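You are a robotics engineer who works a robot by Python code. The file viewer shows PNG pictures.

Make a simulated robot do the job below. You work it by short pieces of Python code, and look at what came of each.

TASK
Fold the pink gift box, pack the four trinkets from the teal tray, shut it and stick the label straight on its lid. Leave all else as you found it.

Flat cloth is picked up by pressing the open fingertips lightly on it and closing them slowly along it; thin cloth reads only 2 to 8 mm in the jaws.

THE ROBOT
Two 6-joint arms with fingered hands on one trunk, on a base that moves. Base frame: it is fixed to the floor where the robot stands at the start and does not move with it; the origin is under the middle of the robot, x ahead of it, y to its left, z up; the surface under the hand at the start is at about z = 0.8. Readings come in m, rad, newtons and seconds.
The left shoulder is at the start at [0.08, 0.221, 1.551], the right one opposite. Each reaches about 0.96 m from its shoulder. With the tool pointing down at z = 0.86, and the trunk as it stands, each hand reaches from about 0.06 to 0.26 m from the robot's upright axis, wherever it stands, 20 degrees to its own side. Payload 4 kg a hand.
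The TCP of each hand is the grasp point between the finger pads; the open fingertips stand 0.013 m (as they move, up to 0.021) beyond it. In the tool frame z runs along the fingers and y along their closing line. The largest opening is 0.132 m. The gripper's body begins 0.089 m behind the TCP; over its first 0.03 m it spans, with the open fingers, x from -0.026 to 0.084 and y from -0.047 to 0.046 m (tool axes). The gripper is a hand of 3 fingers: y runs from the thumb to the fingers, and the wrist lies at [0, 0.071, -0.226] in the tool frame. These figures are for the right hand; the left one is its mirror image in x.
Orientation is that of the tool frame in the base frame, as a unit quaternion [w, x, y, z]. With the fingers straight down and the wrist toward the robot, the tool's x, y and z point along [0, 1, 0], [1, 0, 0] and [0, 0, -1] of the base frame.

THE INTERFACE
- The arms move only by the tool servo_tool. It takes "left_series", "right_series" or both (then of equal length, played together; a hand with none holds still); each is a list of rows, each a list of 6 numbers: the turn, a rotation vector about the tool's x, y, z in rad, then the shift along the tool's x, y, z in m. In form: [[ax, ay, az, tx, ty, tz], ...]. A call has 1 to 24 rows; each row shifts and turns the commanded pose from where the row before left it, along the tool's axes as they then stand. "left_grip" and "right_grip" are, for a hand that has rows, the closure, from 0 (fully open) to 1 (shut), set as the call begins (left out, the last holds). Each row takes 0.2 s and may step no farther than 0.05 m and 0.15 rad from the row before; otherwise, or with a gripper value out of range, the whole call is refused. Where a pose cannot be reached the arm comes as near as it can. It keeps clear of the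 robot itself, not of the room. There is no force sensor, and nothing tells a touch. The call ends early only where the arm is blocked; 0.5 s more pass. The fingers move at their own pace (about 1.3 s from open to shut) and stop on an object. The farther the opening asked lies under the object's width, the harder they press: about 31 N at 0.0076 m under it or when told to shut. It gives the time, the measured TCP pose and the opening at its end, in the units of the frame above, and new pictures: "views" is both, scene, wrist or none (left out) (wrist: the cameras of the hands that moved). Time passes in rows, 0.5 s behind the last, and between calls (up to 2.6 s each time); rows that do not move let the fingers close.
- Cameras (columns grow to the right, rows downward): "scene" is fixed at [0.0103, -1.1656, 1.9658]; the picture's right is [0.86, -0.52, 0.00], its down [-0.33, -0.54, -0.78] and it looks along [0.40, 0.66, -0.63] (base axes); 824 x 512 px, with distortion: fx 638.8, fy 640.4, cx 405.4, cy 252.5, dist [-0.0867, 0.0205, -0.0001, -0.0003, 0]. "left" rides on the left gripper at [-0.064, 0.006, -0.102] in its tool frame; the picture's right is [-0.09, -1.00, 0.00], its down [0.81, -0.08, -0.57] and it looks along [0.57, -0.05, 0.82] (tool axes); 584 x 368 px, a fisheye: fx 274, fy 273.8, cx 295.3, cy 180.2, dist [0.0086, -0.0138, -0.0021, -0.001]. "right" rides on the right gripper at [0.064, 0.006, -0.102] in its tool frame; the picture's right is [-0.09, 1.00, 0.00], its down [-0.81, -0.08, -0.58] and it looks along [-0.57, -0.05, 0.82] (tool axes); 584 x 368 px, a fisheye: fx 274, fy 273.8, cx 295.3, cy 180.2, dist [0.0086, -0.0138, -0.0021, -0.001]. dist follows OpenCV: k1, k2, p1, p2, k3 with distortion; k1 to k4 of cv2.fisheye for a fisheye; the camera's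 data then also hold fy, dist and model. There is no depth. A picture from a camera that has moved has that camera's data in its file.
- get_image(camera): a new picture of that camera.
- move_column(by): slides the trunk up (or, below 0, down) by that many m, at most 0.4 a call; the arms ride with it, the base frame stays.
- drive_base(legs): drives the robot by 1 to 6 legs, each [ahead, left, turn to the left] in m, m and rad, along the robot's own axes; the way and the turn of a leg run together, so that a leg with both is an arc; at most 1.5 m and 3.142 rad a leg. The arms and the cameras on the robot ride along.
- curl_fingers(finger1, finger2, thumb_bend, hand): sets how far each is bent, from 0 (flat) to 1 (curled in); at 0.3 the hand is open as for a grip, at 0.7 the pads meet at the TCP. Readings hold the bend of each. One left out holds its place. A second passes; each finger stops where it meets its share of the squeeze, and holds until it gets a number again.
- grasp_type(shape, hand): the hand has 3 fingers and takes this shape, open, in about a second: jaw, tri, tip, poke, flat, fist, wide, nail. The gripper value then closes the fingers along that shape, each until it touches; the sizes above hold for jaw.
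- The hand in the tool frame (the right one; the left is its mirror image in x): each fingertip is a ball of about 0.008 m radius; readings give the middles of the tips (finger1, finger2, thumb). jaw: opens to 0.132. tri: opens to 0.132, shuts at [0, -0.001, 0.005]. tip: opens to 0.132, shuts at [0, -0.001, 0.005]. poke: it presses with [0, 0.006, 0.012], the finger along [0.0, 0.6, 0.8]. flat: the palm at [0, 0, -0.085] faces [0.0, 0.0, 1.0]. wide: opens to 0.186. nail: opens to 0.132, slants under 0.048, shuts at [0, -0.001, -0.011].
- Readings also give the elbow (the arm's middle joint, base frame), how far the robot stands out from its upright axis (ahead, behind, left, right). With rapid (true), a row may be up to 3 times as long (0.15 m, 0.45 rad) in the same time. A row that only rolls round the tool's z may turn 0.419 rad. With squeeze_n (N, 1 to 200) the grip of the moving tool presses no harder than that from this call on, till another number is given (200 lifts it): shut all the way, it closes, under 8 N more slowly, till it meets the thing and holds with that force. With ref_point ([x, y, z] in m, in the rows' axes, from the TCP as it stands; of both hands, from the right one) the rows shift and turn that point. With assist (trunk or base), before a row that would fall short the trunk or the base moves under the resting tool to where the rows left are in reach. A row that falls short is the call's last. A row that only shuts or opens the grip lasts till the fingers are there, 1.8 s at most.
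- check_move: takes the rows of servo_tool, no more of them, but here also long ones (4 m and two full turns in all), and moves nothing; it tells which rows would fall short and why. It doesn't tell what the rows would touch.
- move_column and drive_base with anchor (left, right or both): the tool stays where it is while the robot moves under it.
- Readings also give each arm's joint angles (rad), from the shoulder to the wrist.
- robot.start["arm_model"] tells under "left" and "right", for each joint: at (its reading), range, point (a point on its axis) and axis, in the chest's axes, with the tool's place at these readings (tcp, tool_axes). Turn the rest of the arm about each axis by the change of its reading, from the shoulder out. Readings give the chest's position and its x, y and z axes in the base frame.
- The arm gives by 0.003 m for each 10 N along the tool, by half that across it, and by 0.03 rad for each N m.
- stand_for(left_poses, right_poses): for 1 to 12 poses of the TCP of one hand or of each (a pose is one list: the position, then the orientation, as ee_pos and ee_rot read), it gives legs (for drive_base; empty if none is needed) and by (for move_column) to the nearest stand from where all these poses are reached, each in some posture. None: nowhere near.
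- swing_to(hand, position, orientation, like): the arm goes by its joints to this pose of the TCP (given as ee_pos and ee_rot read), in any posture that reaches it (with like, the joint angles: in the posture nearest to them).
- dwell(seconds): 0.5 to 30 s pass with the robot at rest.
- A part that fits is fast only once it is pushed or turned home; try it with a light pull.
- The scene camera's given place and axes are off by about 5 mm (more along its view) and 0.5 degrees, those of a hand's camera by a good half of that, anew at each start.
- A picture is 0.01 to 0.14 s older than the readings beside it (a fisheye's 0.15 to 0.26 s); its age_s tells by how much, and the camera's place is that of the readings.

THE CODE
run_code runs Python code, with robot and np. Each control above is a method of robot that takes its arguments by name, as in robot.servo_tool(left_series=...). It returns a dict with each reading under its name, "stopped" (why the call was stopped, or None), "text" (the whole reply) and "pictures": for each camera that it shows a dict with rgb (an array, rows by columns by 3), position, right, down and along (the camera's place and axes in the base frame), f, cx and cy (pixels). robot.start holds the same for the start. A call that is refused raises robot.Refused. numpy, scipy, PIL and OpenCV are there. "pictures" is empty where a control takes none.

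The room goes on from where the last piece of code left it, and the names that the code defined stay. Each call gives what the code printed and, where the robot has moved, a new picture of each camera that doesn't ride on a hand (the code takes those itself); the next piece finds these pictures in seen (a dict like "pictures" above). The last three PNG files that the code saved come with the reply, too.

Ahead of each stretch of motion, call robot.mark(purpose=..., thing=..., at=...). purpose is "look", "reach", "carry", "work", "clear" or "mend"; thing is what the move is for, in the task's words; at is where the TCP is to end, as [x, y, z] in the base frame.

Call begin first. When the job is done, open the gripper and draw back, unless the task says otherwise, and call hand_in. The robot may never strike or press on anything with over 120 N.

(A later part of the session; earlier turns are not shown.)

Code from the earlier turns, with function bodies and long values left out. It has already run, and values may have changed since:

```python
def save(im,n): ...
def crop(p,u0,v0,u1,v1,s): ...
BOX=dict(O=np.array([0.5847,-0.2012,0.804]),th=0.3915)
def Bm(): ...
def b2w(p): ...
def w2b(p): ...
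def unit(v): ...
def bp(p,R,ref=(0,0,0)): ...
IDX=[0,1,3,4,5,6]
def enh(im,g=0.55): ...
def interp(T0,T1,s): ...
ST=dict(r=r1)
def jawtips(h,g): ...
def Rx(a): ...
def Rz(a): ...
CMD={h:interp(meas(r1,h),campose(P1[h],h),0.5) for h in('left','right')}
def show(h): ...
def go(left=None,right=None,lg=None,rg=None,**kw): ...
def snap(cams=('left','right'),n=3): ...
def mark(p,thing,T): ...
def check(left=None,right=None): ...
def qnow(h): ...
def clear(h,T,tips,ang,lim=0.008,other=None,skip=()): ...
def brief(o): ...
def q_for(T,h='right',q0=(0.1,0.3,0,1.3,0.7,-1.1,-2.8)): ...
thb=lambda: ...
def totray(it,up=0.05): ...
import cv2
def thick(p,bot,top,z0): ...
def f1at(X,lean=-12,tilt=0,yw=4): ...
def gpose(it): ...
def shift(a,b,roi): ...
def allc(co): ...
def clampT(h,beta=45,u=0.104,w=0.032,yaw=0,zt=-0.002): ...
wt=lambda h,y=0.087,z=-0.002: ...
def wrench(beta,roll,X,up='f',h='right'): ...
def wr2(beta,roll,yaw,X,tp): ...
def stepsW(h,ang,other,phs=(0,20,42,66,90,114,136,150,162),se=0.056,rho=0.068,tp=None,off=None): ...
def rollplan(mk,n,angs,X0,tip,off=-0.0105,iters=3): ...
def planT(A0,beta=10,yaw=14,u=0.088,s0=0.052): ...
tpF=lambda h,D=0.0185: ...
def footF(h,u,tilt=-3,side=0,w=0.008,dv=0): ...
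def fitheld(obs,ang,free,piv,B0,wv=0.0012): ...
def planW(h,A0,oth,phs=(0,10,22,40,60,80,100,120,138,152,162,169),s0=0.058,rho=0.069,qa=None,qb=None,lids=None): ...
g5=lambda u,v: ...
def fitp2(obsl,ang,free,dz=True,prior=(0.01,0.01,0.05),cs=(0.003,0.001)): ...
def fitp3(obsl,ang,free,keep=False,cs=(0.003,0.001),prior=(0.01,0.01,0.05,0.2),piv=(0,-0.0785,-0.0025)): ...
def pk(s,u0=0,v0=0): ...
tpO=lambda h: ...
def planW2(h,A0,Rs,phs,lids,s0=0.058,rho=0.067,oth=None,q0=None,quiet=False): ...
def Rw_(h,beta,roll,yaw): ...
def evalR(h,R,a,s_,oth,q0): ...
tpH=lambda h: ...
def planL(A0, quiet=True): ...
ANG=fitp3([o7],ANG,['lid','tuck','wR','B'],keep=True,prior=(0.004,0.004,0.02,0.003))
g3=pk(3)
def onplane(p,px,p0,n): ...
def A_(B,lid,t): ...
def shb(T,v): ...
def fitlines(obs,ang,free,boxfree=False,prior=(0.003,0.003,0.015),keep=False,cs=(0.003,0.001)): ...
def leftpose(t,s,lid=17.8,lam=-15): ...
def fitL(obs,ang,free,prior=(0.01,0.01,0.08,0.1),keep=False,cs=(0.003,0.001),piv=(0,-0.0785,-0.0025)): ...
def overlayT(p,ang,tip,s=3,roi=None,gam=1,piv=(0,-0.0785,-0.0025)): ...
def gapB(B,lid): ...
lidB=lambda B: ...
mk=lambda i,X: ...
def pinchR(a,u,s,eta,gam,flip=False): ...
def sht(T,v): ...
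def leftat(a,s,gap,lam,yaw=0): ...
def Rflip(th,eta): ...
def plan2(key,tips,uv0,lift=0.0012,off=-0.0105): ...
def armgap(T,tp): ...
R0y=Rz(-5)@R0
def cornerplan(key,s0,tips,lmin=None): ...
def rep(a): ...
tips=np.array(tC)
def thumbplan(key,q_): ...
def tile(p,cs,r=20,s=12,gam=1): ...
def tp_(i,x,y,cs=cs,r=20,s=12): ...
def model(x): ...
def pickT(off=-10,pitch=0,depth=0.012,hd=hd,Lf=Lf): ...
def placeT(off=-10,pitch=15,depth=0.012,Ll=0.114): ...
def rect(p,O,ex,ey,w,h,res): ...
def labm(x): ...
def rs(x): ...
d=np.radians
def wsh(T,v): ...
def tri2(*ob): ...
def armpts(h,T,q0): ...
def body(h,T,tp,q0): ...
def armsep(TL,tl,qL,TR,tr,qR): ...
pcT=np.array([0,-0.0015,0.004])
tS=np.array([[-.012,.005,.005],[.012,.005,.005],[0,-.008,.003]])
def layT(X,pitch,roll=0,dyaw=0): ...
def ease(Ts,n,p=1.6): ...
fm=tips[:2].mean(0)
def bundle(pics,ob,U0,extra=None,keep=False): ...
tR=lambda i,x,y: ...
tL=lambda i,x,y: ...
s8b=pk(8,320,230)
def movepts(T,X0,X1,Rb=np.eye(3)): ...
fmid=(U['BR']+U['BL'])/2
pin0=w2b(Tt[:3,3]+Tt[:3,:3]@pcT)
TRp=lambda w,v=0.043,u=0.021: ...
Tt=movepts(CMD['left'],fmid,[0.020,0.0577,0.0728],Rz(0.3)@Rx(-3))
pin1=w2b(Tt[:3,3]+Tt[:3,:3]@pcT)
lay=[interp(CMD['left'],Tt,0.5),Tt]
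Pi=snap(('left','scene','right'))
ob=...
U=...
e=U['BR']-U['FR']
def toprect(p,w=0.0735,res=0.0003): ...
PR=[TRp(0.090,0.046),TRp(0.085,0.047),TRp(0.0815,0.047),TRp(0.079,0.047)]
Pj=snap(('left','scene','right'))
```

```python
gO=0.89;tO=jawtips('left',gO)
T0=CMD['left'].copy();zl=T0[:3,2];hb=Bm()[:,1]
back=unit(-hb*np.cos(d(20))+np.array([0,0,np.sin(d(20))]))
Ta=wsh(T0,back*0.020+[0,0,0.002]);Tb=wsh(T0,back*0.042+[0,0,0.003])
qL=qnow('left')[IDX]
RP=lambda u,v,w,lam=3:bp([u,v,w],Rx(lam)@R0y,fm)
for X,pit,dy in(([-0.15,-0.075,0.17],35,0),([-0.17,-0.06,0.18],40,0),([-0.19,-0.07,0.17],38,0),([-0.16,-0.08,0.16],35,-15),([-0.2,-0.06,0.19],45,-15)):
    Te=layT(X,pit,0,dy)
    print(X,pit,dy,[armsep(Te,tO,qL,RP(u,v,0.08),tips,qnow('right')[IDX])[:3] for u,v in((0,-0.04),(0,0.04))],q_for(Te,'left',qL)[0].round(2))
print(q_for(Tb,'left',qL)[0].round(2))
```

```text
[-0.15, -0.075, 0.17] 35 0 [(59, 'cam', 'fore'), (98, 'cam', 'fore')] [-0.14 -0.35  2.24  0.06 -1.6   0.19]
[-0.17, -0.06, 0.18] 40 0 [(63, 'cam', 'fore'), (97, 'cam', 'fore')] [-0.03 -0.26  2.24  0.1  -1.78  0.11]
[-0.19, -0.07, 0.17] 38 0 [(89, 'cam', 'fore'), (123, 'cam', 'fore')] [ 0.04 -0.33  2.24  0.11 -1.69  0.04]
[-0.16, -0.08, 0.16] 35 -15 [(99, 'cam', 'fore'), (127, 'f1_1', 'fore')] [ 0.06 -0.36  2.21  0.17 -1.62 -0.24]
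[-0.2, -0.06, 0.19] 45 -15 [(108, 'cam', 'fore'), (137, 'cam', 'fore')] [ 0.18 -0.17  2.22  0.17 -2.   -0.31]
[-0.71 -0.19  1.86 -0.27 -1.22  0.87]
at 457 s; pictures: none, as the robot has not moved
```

```python
PL=[T0,wsh(T0,back*0.007+[0,0,0.001]),Ta,wsh(T0,back*0.032+[0,0,0.003]),Tb]
for T in PL: print(brief(clear('left',T,tO,ANG,0.02)),armsep(T,tO,qL,CMD['right'],tips,qnow('right')[IDX])[:3])
check(left=PL)
```

```text
F:th_1=2@None lid:th_1=0@None tuck:th_1=0@None (24, 'fore', 'fore')
F:th_1=6@None lid:th_1=4@None tuck:th_1=4@None (24, 'fore', 'fore')
F:th_1=13@None lid:th_2=12@None tuck:th_2=12@None (21, 'fore', 'fore')
lid:th_2=19@None tuck:th_2=19@None (20, 'fore', 'fore')
clear (20, 'fore', 'fore')
every row is in reach
left fingertips at the last pose, as now bent (base frame): [[0.537, -0.23, 0.94], [0.532, -0.207, 0.936], [0.53, -0.222, 0.926]]
at 457 s; pictures: scene
```

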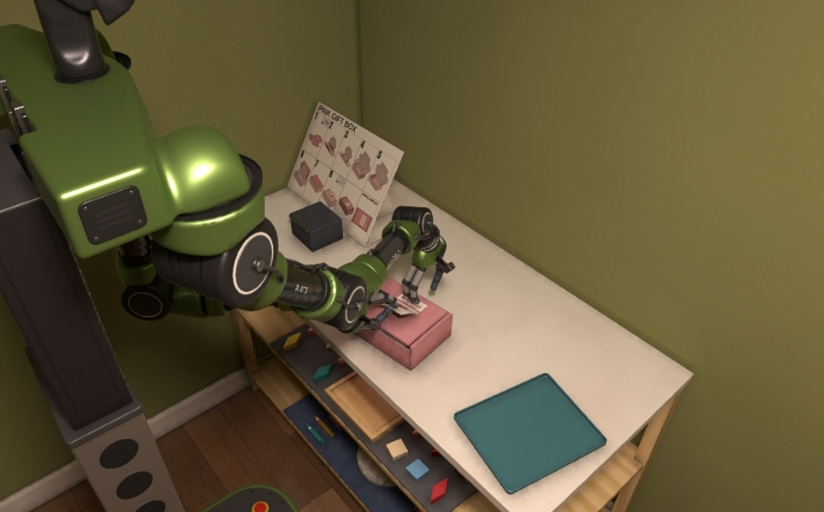

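```python
gO=0.905;tO=jawtips('left',gO)
PL[0]=wsh(T0,back*0.001+[0,0,0.0005])
mark('clear','label',Tb)
go(left=PL,lg=gO)
Pk_=snap(('left','scene','right'))
save(crop(Pk_['left'],0,0,584,368,3),'l.png')
save(crop(Pk_['right'],0,0,584,368,3),'r.png')
save(crop(Pk_['scene'],320,230,470,380,8),'s.png')
```

```text
left t 458.5 tcp [ 0.0151 -0.0707  0.1289] err mm [0.  0.8 1.6] deg [-0.2 -0.3 -0.1] gap 0.0158 q [-0.71 -0.18  1.86 -0.26 -1.22  0.87] 
   tips tool [[-12.2, 15.1, 5.9], [11.2, 14.1, 4.5], [0.1, -18.4, 4.1]] box [[26.3, -60.6, 142.5], [3.2, -60.2, 138.5], [17.6, -73.9, 110.5]]
at 458 s; pictures: scene, l.png, r.png, s.png
```

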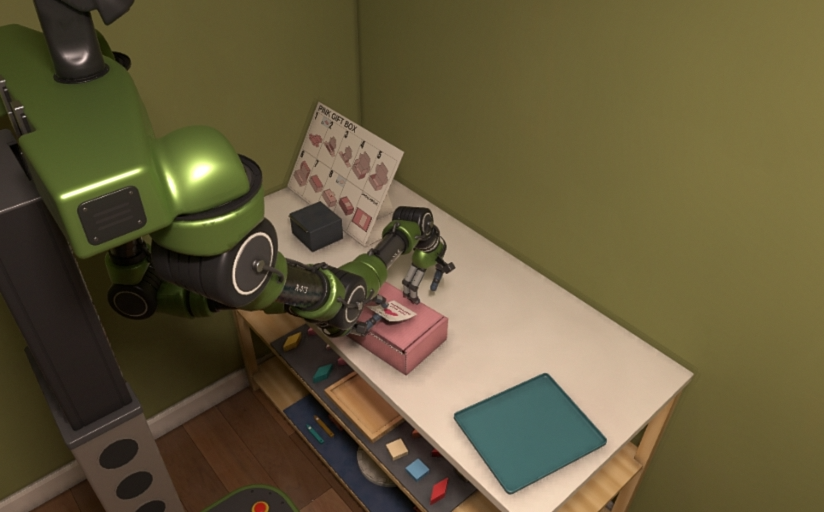

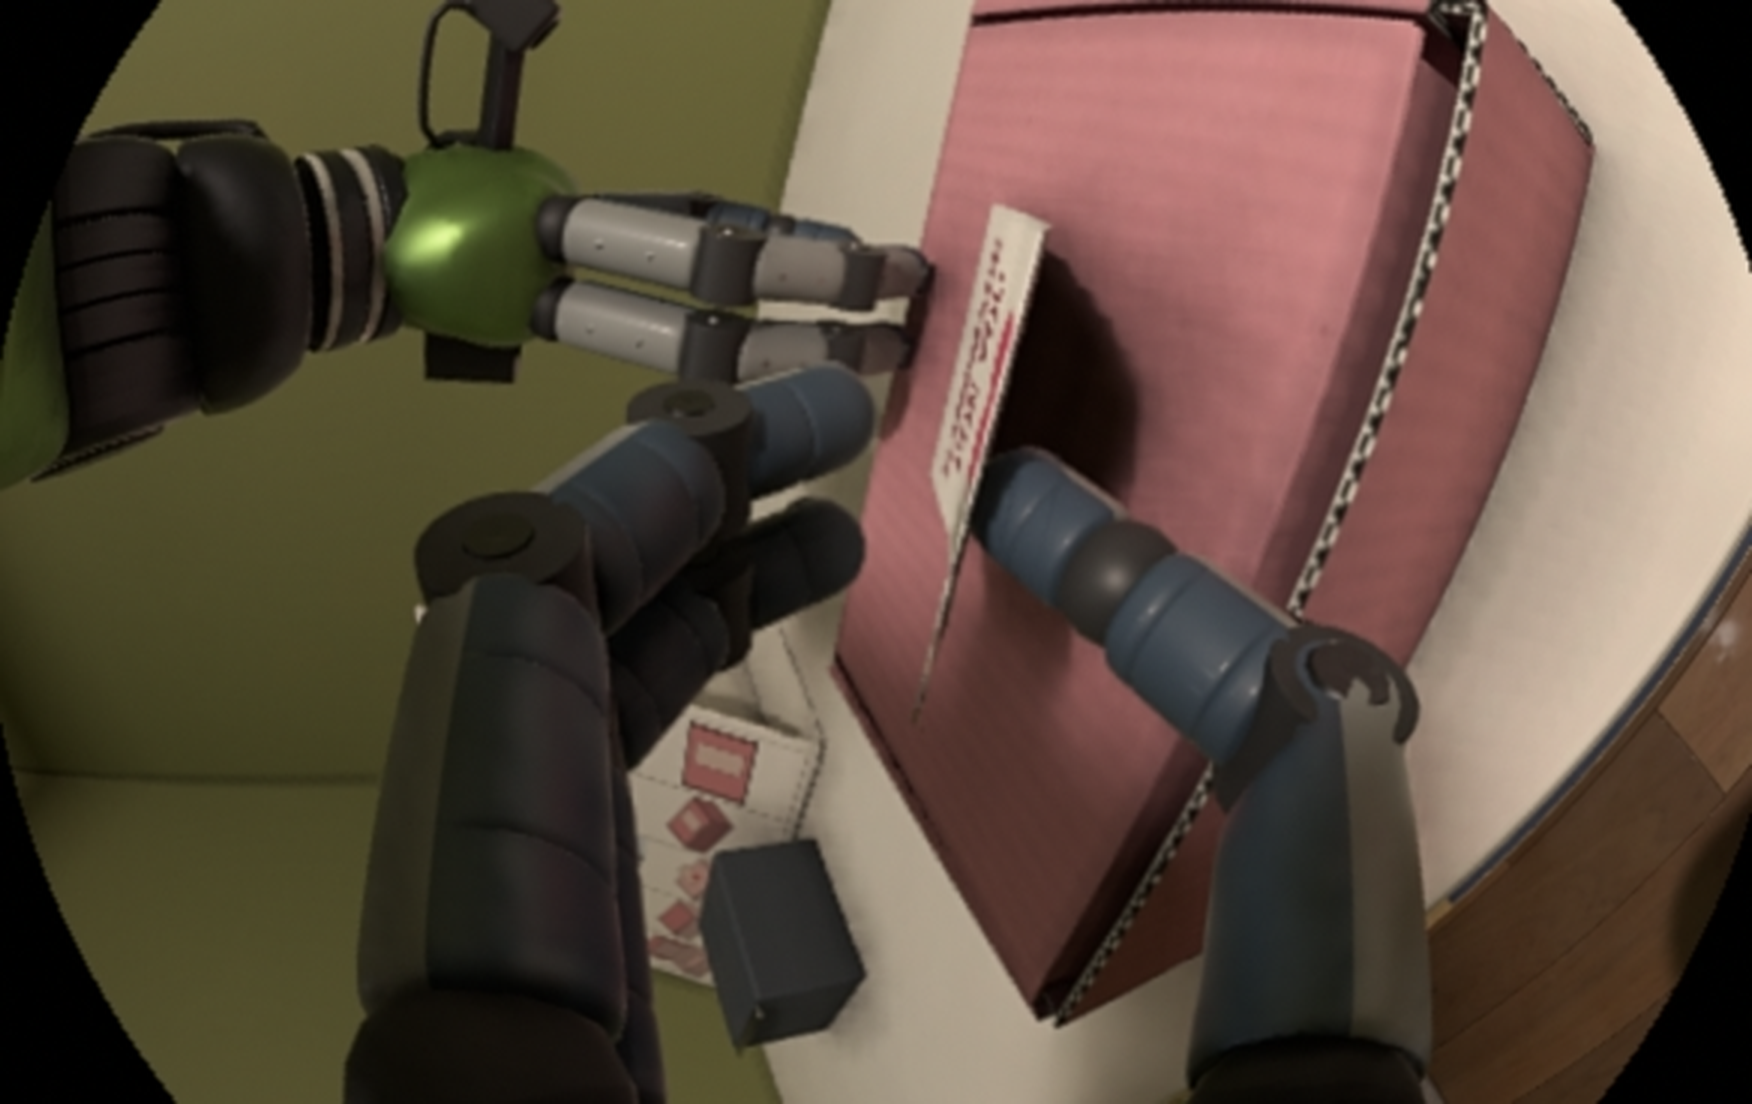

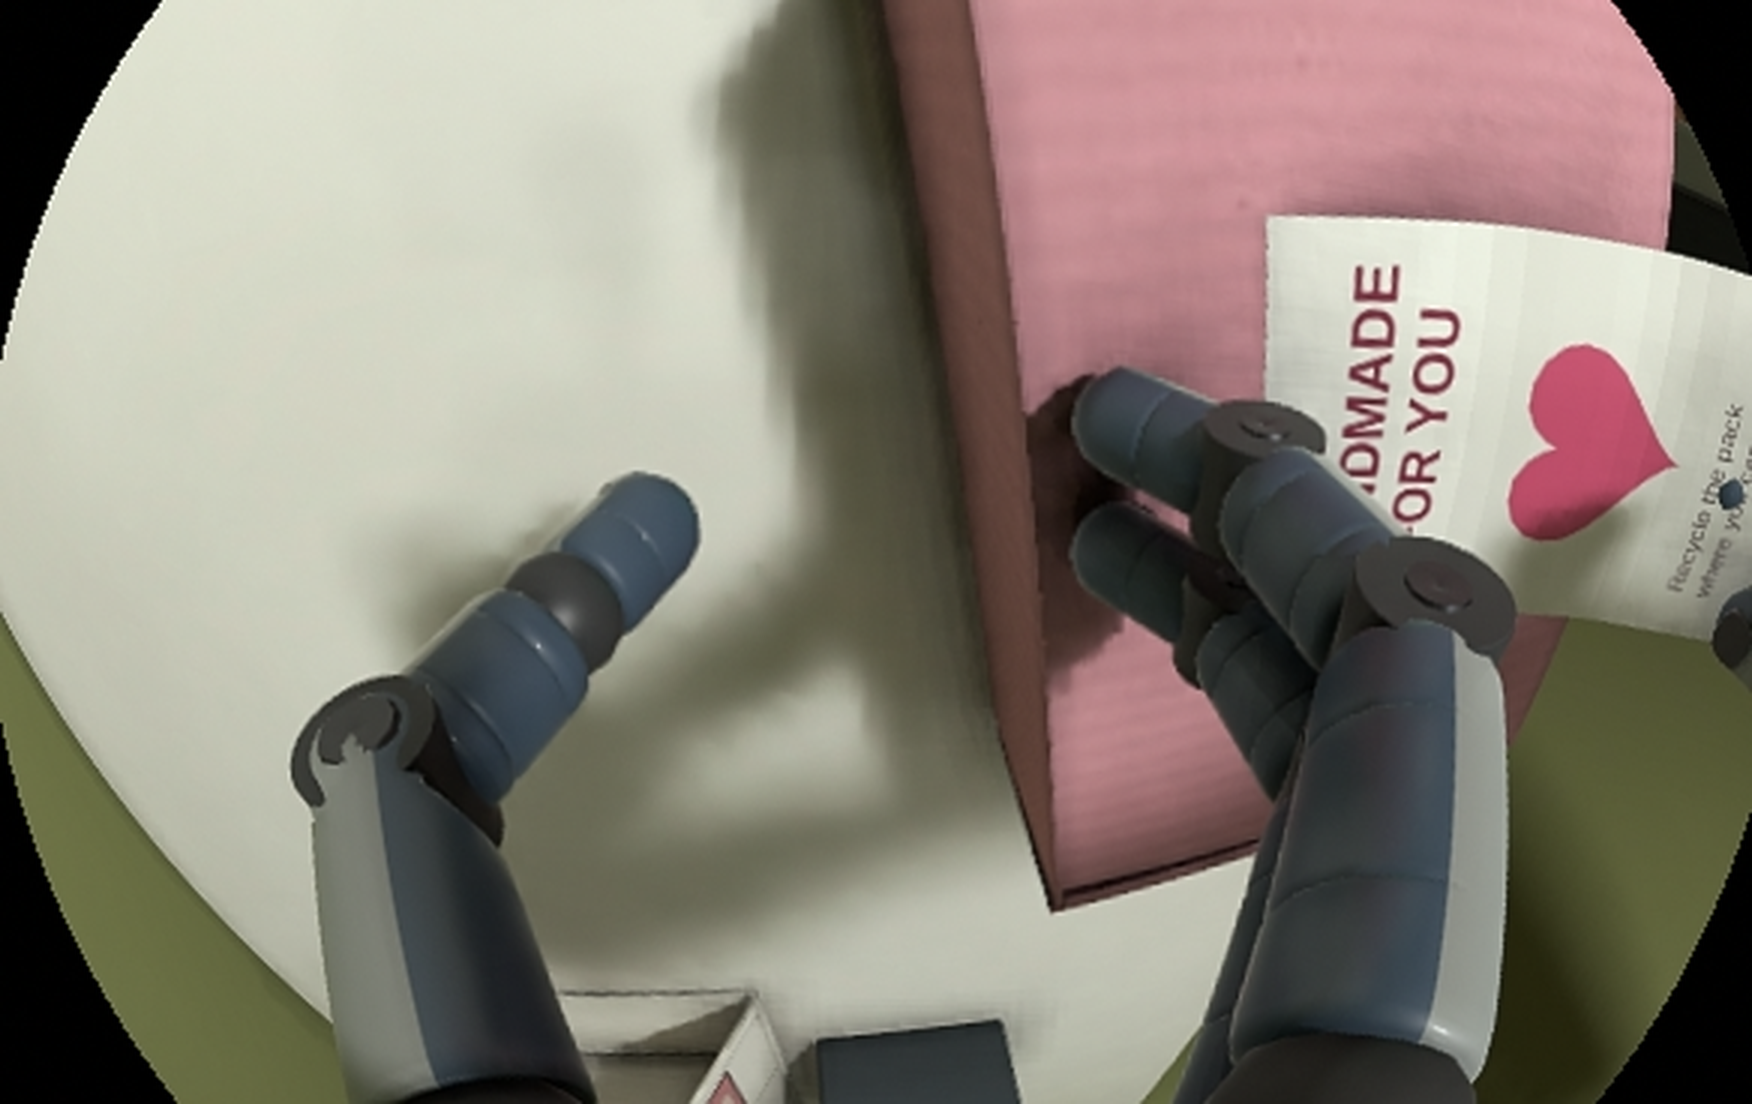

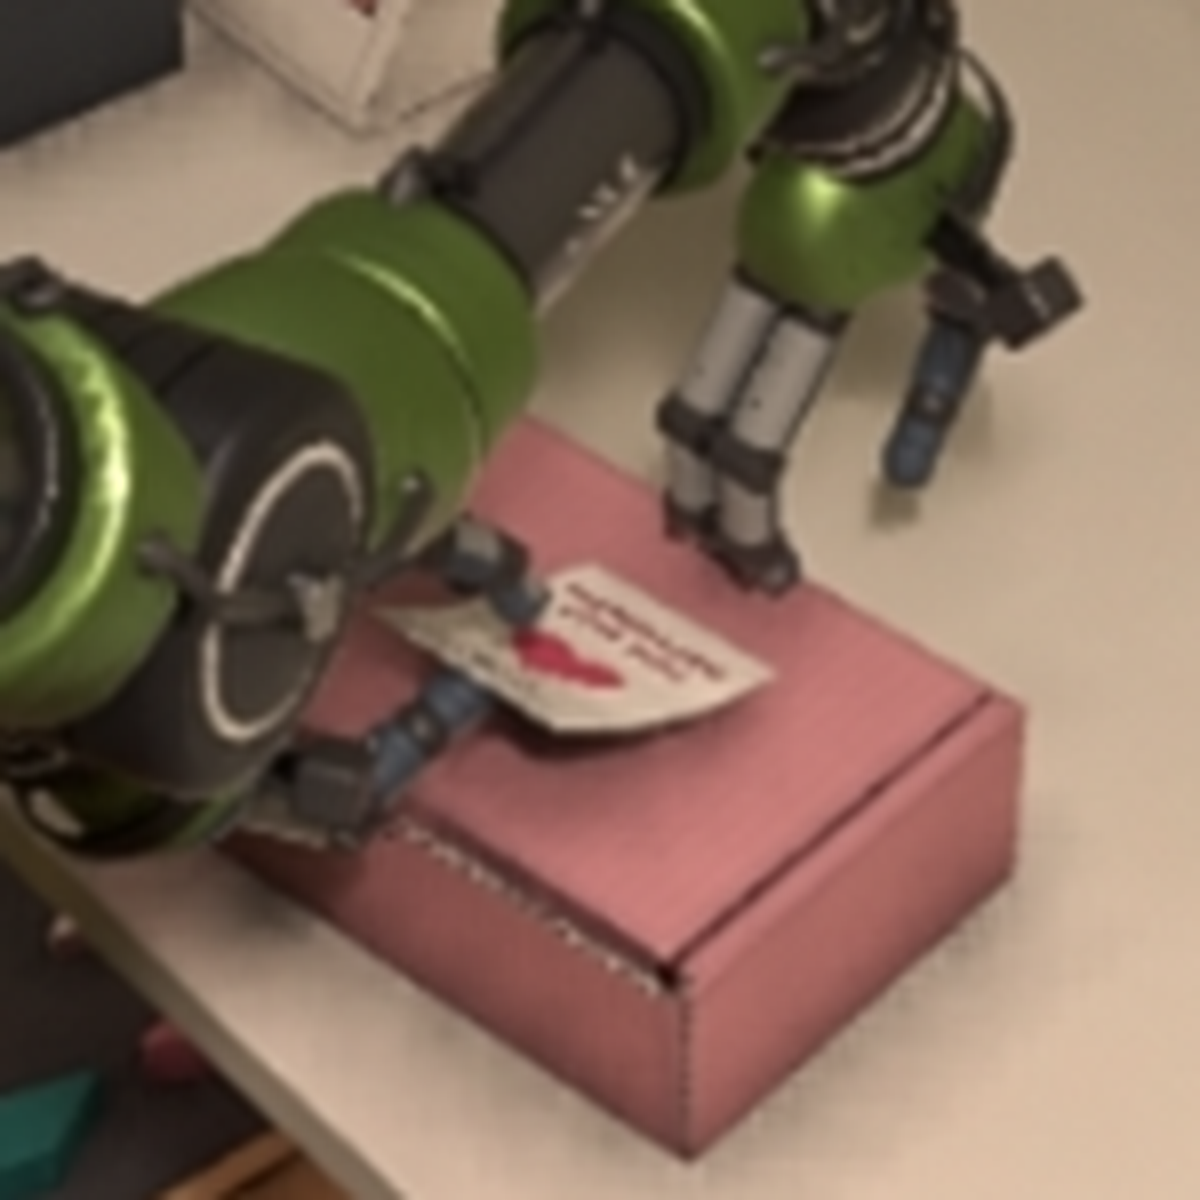

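```python
rr=robot.get_image(camera='left');print(rr['text'][:1500])
print(ST['r']['text'])
Pm=snap(('left','scene','right'))
save(enh(crop(Pm['left'],270,55,400,255,7),0.7),'l.png')
save(crop(Pm['right'],480,110,584,240,10),'r.png')
```

```text
taken
t: 458.5
left_ee_pos: [0.5301, -0.2201, 0.9348]
left_ee_rot: [0.4, 0.483, 0.67, 0.397]
left_finger_gap: 0.0158
left_shape: jaw
left_bend: [0.66, 0.67, 0.64]
left_fingertips: [[-0.0122, 0.0151, 0.0059], [0.0112, 0.0141, 0.0045], [0.0001, -0.0184, 0.0041]]
left_joint angles: [-0.712, -0.185, 0.0, 1.855, -0.265, -1.223, 0.867]
left_elbow: [0.0521, -0.052, 1.0871]
right_ee_pos: [0.6789, -0.1809, 0.8879]
right_ee_rot: [0.052, 0.782, -0.621, -0.035]
right_finger_gap: 0.0554
right_shape: jaw
right_bend: [0.54, 0.54, 0.53]
right_fingertips: [[0.0117, 0.0347, 0.0047], [-0.0126, 0.0338, 0.0047], [-0.001, -0.0371, 0.0035]]
right_joint angles: [-0.435, 0.621, 0.0, 0.89, -0.229, -0.979, -2.728]
right_elbow: [0.3507, -0.371, 1.1808]
left joints allow a turn about the tool's z of: [4.363, -1.396]
trunk travel left (down, up): [-0.715, 0.125]
robot x, y, heading: [0.0311, -0.3, 0.138]
stands out: [0.735, 0.29, 0.322, 0.316]
chest position: [0.0335, -0.2964, 1.462]
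chest axes: [[0.991, 0.1338, -0.0017], [-0.1338, 0.991, -0.0003], [0.0016, 0.0005, 1.0]]
at 458 s; pictures: l.png, r.png
```

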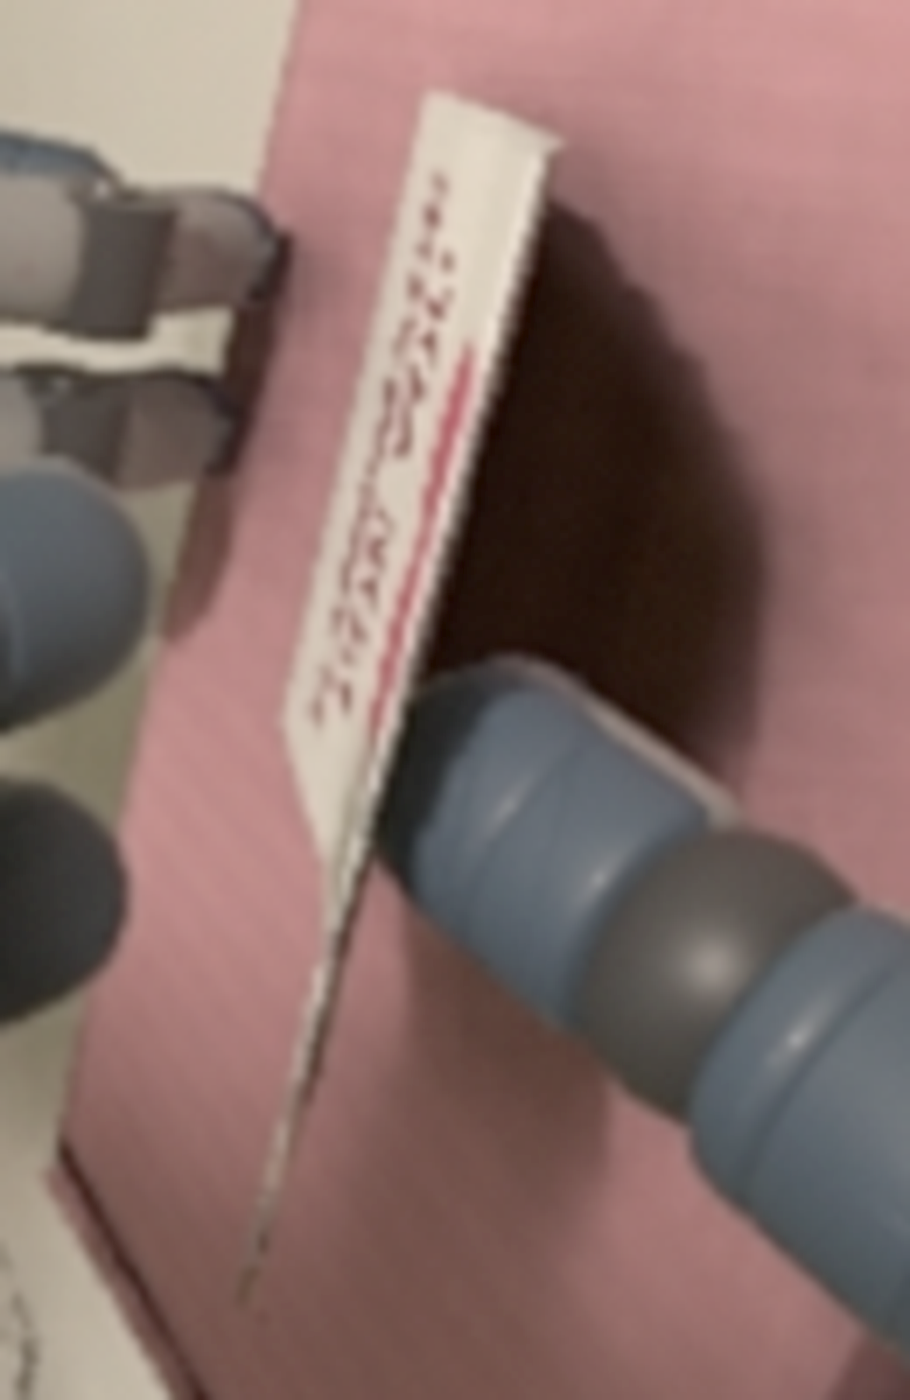

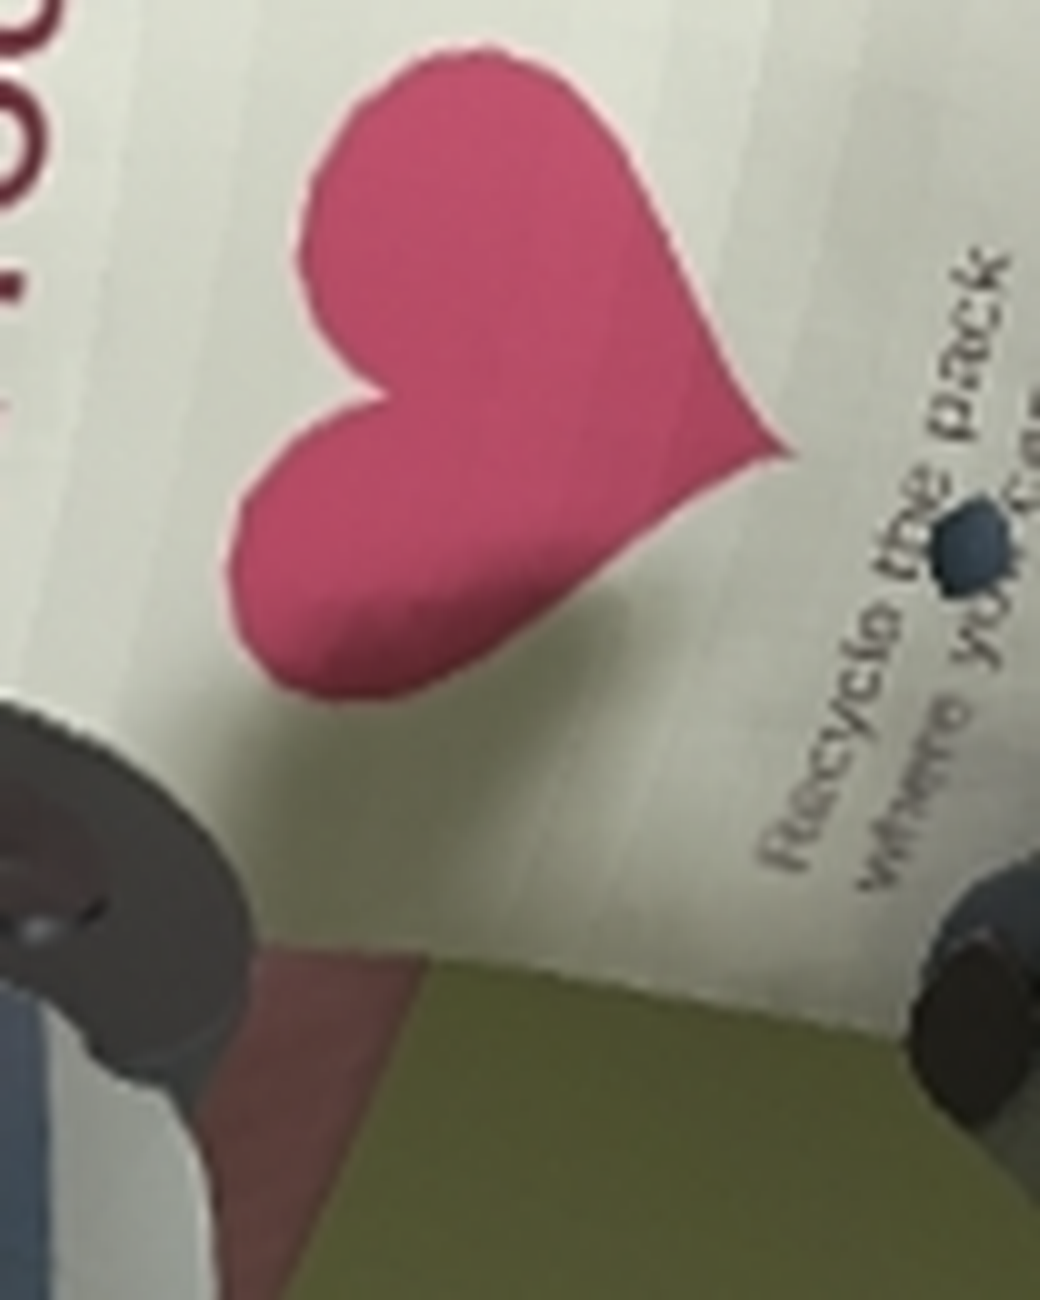

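```python
BOX['O']=b2w(np.array([0,-0.020,0]))
ob=[(0,'BR',g3(1266,216)),(0,'lBL',g3(1062,893)),(0,'wBL',g3(1053,912)),(0,('lBL','lFL'),g3(1220,850)),
(0,('lBR','lBL'),g3(973,20)),(0,('lBR','lBL'),g3(1023,400)),(0,('lFR','lFL'),g3(1671,150)),(0,('BR','BL'),g3(1268,400)),
(1,'BR',g3(993,205)),(1,'FR',g3(1051,228)),(1,'BL',g3(931,473)),(1,'FL',g3(915,724)),(1,'lBR',g3(972,24)),(1,'lFR',g3(1420,28)),(1,'lBL',g3(836,655)),(1,'lFL',g3(1040,1000)),
(2,'FR',s8b(557,733)),(2,'BR',s8b(778,677)),(2,'BL',s8b(585,563)),(2,'FL',s8b(368,610)),(2,'bFR',s8b(692,1161)),(2,'bBR',s8b(1013,875)),(2,'wBR',s8b(1027,708)),(2,'lFR',s8b(668,965)),(2,'lBR',s8b(990,692))]
for it in range(3):
    U=bundle([Pk_['right'],Pk_['left'],Pk_['scene']],ob,dict(BR=[0.058,0.037,0.074],BL=[-0.019,0.037,0.074],FR=[0.058,-0.065,0.12],FL=[-0.019,-0.065,0.12]),extra=lambda m:[(np.linalg.norm(m['BR']-m['BL'])-0.0768)/0.001],keep=True)
def labrep(U):
    e=U['BR']-U['BL'];print('far edge yaw %.2f roll %.2f len %.4f'%(np.degrees(np.arctan2(e[1],e[0])),np.degrees(np.arctan2(e[2],e[0])),np.linalg.norm(e)),'mid',((U['BR']+U['BL'])/2).round(4))
    for s_ in 'RL':
        if 'F'+s_ in U: e=U['B'+s_]-U['F'+s_];print(s_,'edge yaw %.2f len %.4f'%(np.degrees(np.arctan2(-e[0],e[1])),np.linalg.norm(e)))
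labrep(U);print(BOX);show('left');show('right')
```

```text
box moved [-0.2  1.3  0. ] th 18.07 res [ 0.1  0.1  1.8 -0.   0.1  1.1 -1.4 -0.2  0.2  0.1  0.5  0.1  1.9  1.1  0.8  1.   0.6  0.1  0.4  0.3  1.   0.7  1.   0.1  0.4]
{'BR': [0.058, 0.0355, 0.0753], 'BL': [-0.0172, 0.0341, 0.0761], 'FR': [0.0595, -0.0665, 0.128], 'FL': [-0.0197, -0.0609, 0.125]}
box moved [-0.1  0.3  0. ] th 18.09 res [ 0.1  0.1  1.7 -0.   0.   1.1 -1.4 -0.2  0.2  0.1  0.5  0.1  1.9  1.   0.8  1.   0.6  0.1  0.4  0.3  1.   0.7  1.   0.2  0.4]
{'BR': [0.058, 0.0355, 0.0753], 'BL': [-0.0172, 0.0341, 0.0762], 'FR': [0.0595, -0.0665, 0.1281], 'FL': [-0.0197, -0.0609, 0.125]}
box moved [-0.   0.1  0. ] th 18.09 res [ 0.1  0.1  1.7 -0.   0.   1.1 -1.3 -0.2  0.2  0.1  0.5  0.1  1.9  0.9  0.8  1.   0.6  0.1  0.4  0.3  1.   0.7  1.   0.2  0.4]
{'BR': [0.058, 0.0355, 0.0753], 'BL': [-0.0172, 0.0341, 0.0762], 'FR': [0.0595, -0.0665, 0.1281], 'FL': [-0.0197, -0.0609, 0.125]}
far edge yaw 1.08 roll -0.66 len 0.0753 mid [0.0204 0.0348 0.0757]
R edge yaw 0.84 len 0.1149
L edge yaw -1.50 len 0.1068
{'O': array([ 0.5753, -0.1894,  0.8059]), 'th': np.float64(0.3157308129400381)}
left t 458.5 tcp [ 0.0152 -0.0525  0.1289] err mm [0.  0.8 1.6] deg [-0.2 -0.3 -0.1] gap 0.0158 q [-0.71 -0.18  1.86 -0.26 -1.22  0.87] 
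   tips tool [[-12.2, 15.1, 5.9], [11.2, 14.1, 4.5], [0.1, -18.4, 4.1]] box [[26.5, -42.5, 142.5], [3.3, -41.9, 138.5], [17.6, -55.7, 110.5]]
right t 458.5 tcp [0.0241 0.1011 0.082 ] err mm [-0.6  0.4  2.3] deg [-0.2  0.1  0.3] gap 0.0554 q [-0.44  0.62  0.89 -0.23 -0.98 -2.73] 
   tips tool [[11.7, 34.7, 4.7], [-12.6, 33.8, 4.7], [-1.0, -37.1, 3.5]] box [[32.8, 65.2, 81.8], [8.6, 68.2, 81.4], [26.4, 137.4, 73.9]]
at 458 s; pictures: none, as the robot has not moved
```

```python
T0=CMD['left'].copy();thb=w2b(T0[:3,3]+T0[:3,:3]@[0,-0.016,0.004])
PL=[movepts(T0,thb,thb+[0,0,0.001*k],Rx(3*k)) for k in(1,2,3)]
for T in PL: print(brief(clear('left',T,tO,ANG,0.03)))
PR=[TRp(w,v) for w,v in((0.088,0.0655),(0.104,0.064),(0.122,0.062))]
print(w2b(CMD['right'][:3,3]+CMD['right'][:3,:3]@fm))
check(left=PL,right=PR)
mark('mend','label',PL[-1])
go(left=PL,right=PR)
Pn=snap(('left','scene','right'))
save(crop(Pn['left'],0,0,584,368,3),'l.png')
save(crop(Pn['right'],0,0,584,368,3),'r.png')
save(crop(Pn['scene'],320,230,470,380,8),'s.png')
```

```text
F:th_1=21@None lid:th_1=21@None tuck:th_1=21@None
F:th_1=21@None lid:th_1=20@None tuck:th_1=20@None
F:th_1=20@None lid:th_1=19@None tuck:th_1=19@None
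[0.0217 0.0652 0.079 ]
every row is in reach
left fingertips at the last pose, as now bent (base frame): [[0.537, -0.229, 0.952], [0.531, -0.206, 0.949], [0.527, -0.224, 0.92]]
right fingertips at the last pose, as now bent (base frame): [[0.644, -0.201, 0.929], [0.638, -0.178, 0.929], [0.711, -0.173, 0.921]]
left t 459.7 tcp [ 0.0151 -0.0562  0.1333] err mm [-0.  -0.3  2.8] deg [-0.  -0.4 -0.1] gap 0.0124 q [-0.78 -0.22  1.81 -0.45 -1.08  1.  ] 
   tips tool [[-12.2, 15.1, 5.9], [11.2, 14.1, 4.5], [0.2, -16.1, 3.3]] box [[26.4, -48.4, 148.3], [3.3, -47.2, 144.5], [17.1, -56.6, 117.0]]
right t 459.7 tcp [0.0221 0.098  0.1227] err mm [-1.7  0.4  0. ] deg [ 0.1 -0.  -0.1] gap 0.0554 q [-0.44  0.59  1.07 -0.22 -1.12 -2.76] 
   tips tool [[11.7, 34.7, 4.7], [-12.6, 33.8, 4.7], [-1.0, -37.1, 3.5]] box [[30.7, 62.1, 122.3], [6.6, 65.1, 121.9], [24.4, 134.3, 114.8]]
at 460 s; pictures: scene, l.png, r.png, s.png
```

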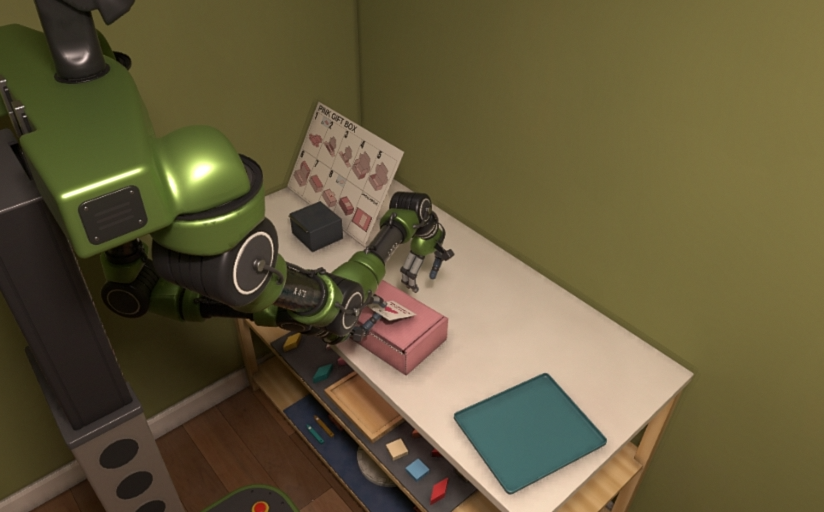

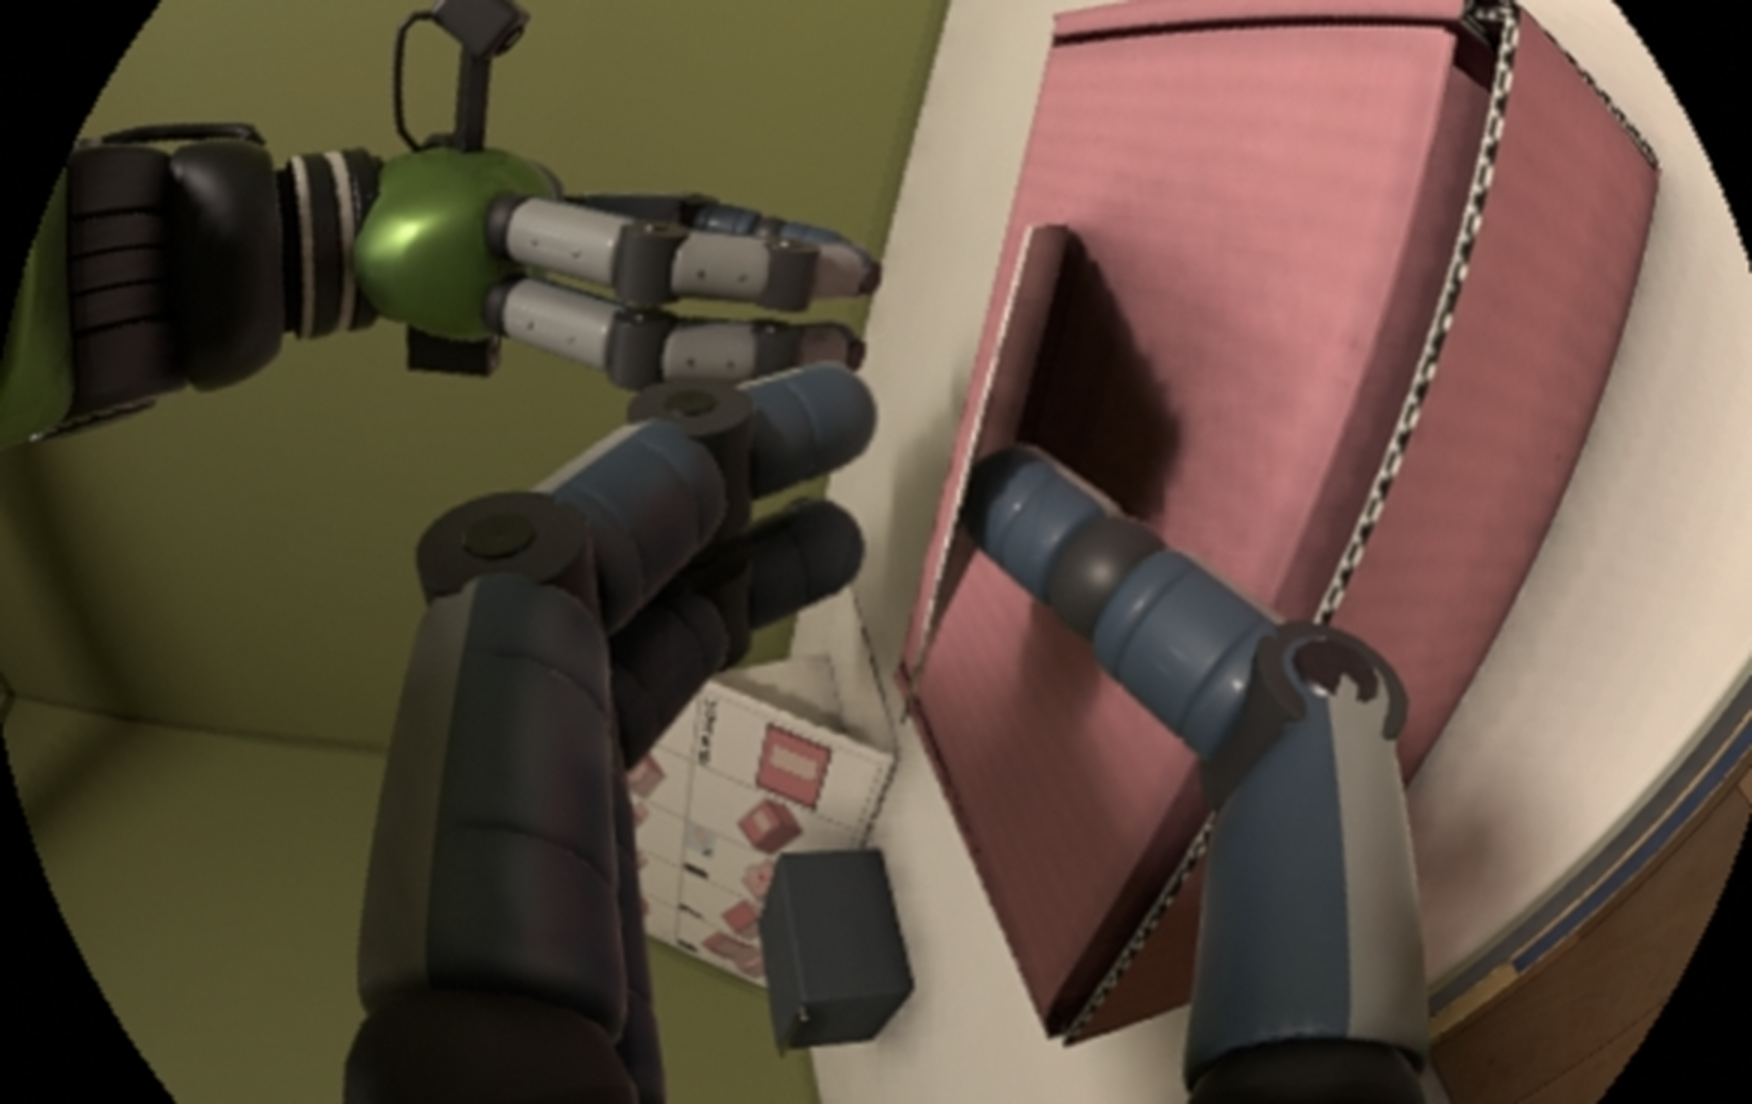

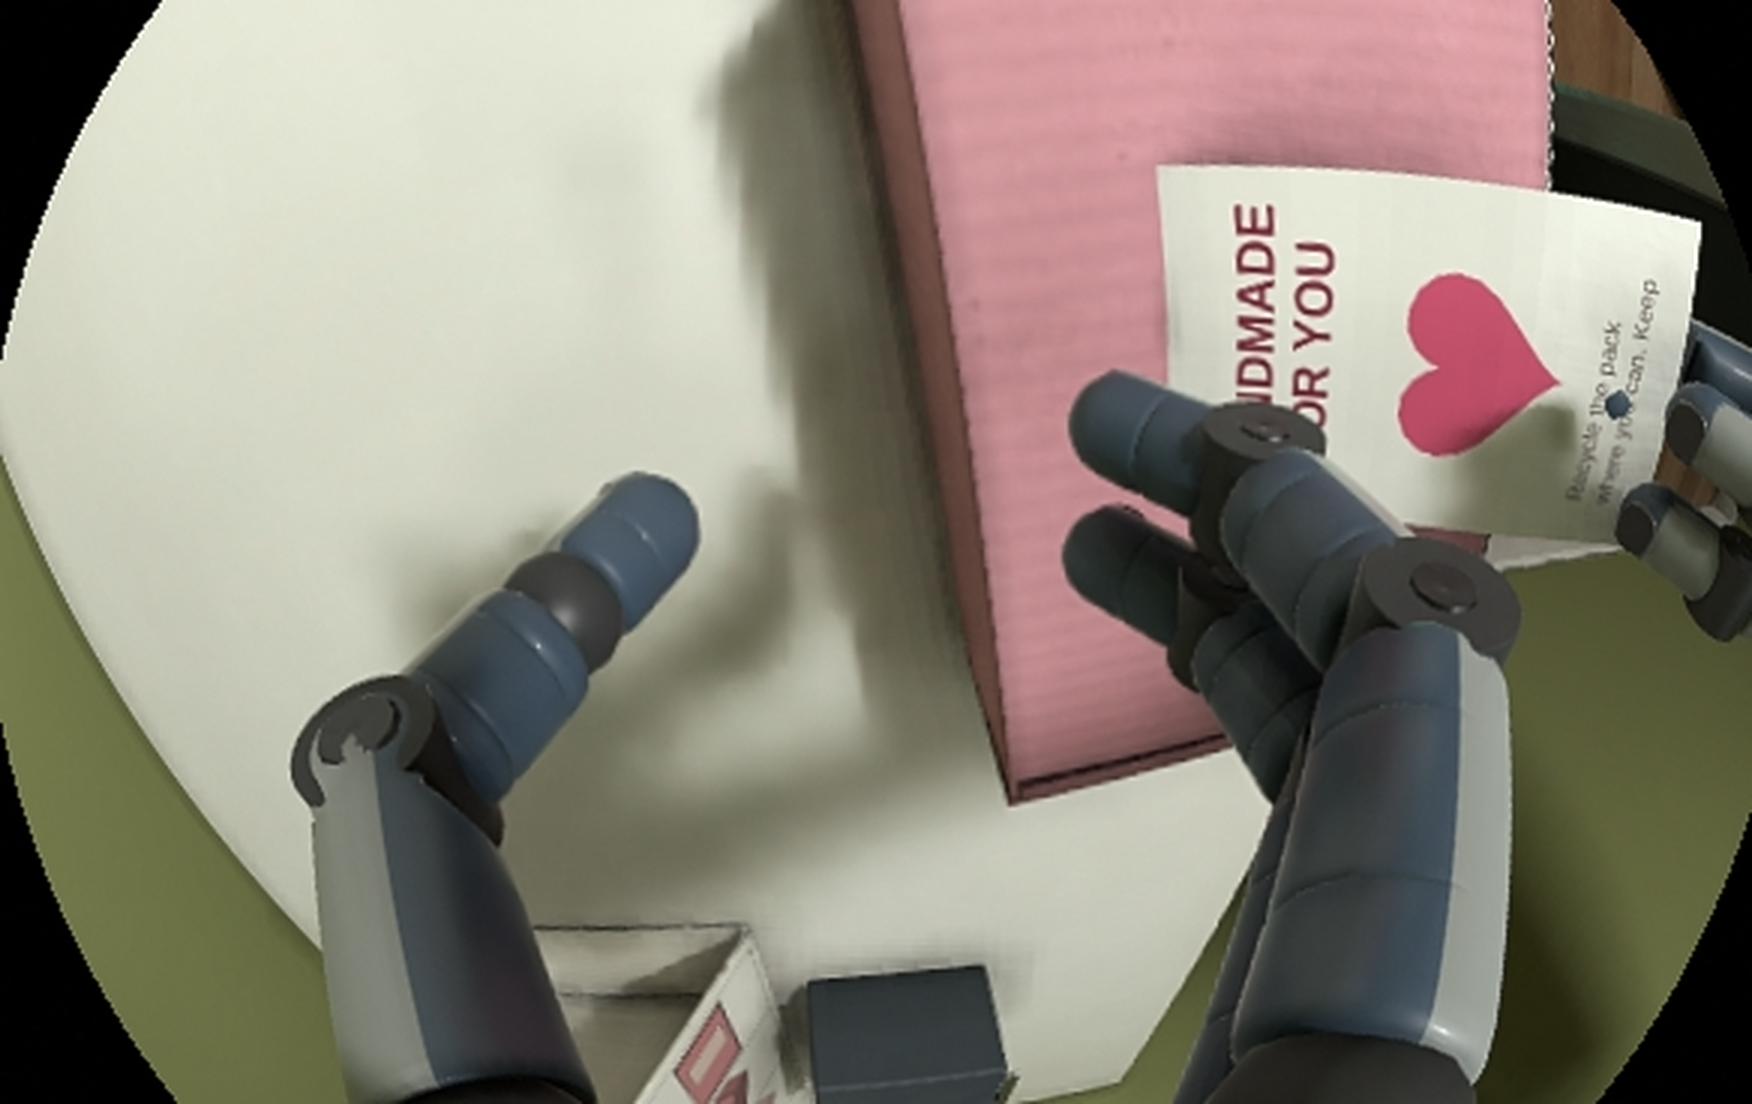

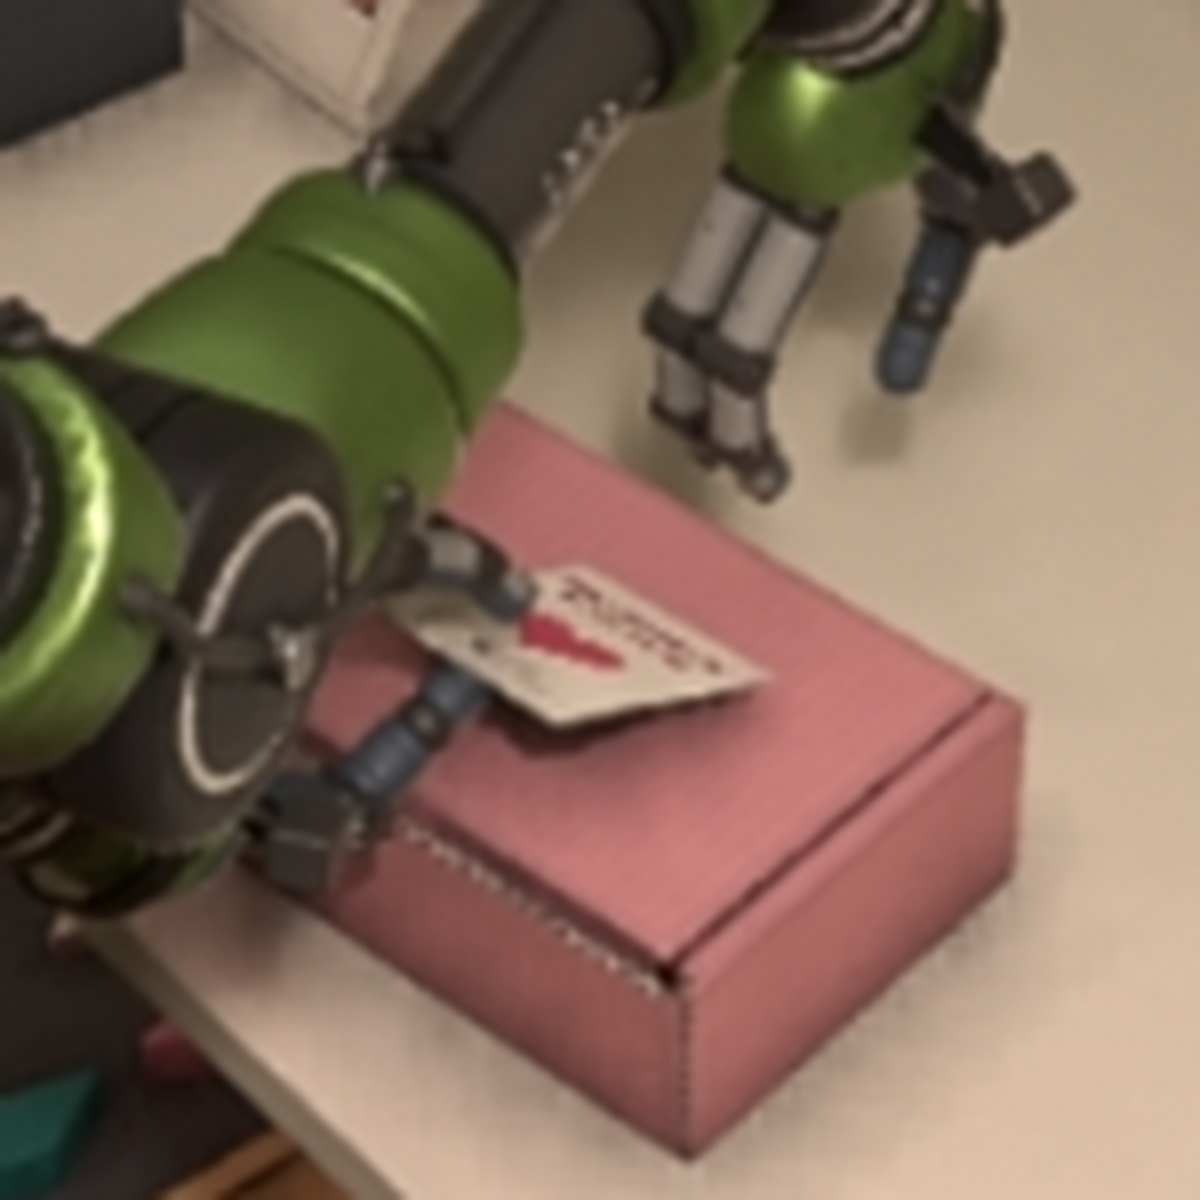

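```python
def siderect(p,u=0.059,res=0.00015): return rect(p,b2w(np.array([u,-0.085,0.06])),Bm()[:,1],np.array([0,0,1.]),0.16,0.085,res)
ims=[siderect(x['scene']) for x in (Pk_,Pn)]
for im in ims:
    for w in np.arange(0.06,0.145,0.01): cv2.line(im,(0,int((0.145-w)/0.00015)),(40,int((0.145-w)/0.00015)),(0,255,0),1)
save(np.vstack(ims),'s.png')
save(np.hstack([enh(crop(x['left'],280,55,390,255,7),0.7) for x in (Pk_,Pn)]),'l.png')
save(np.hstack([crop(Pk_['right'],530,120,584,210,12),crop(Pn['right'],493,90,547,180,12)]),'r.png')
```

```text
at 460 s; pictures: s.png, l.png, r.png
```

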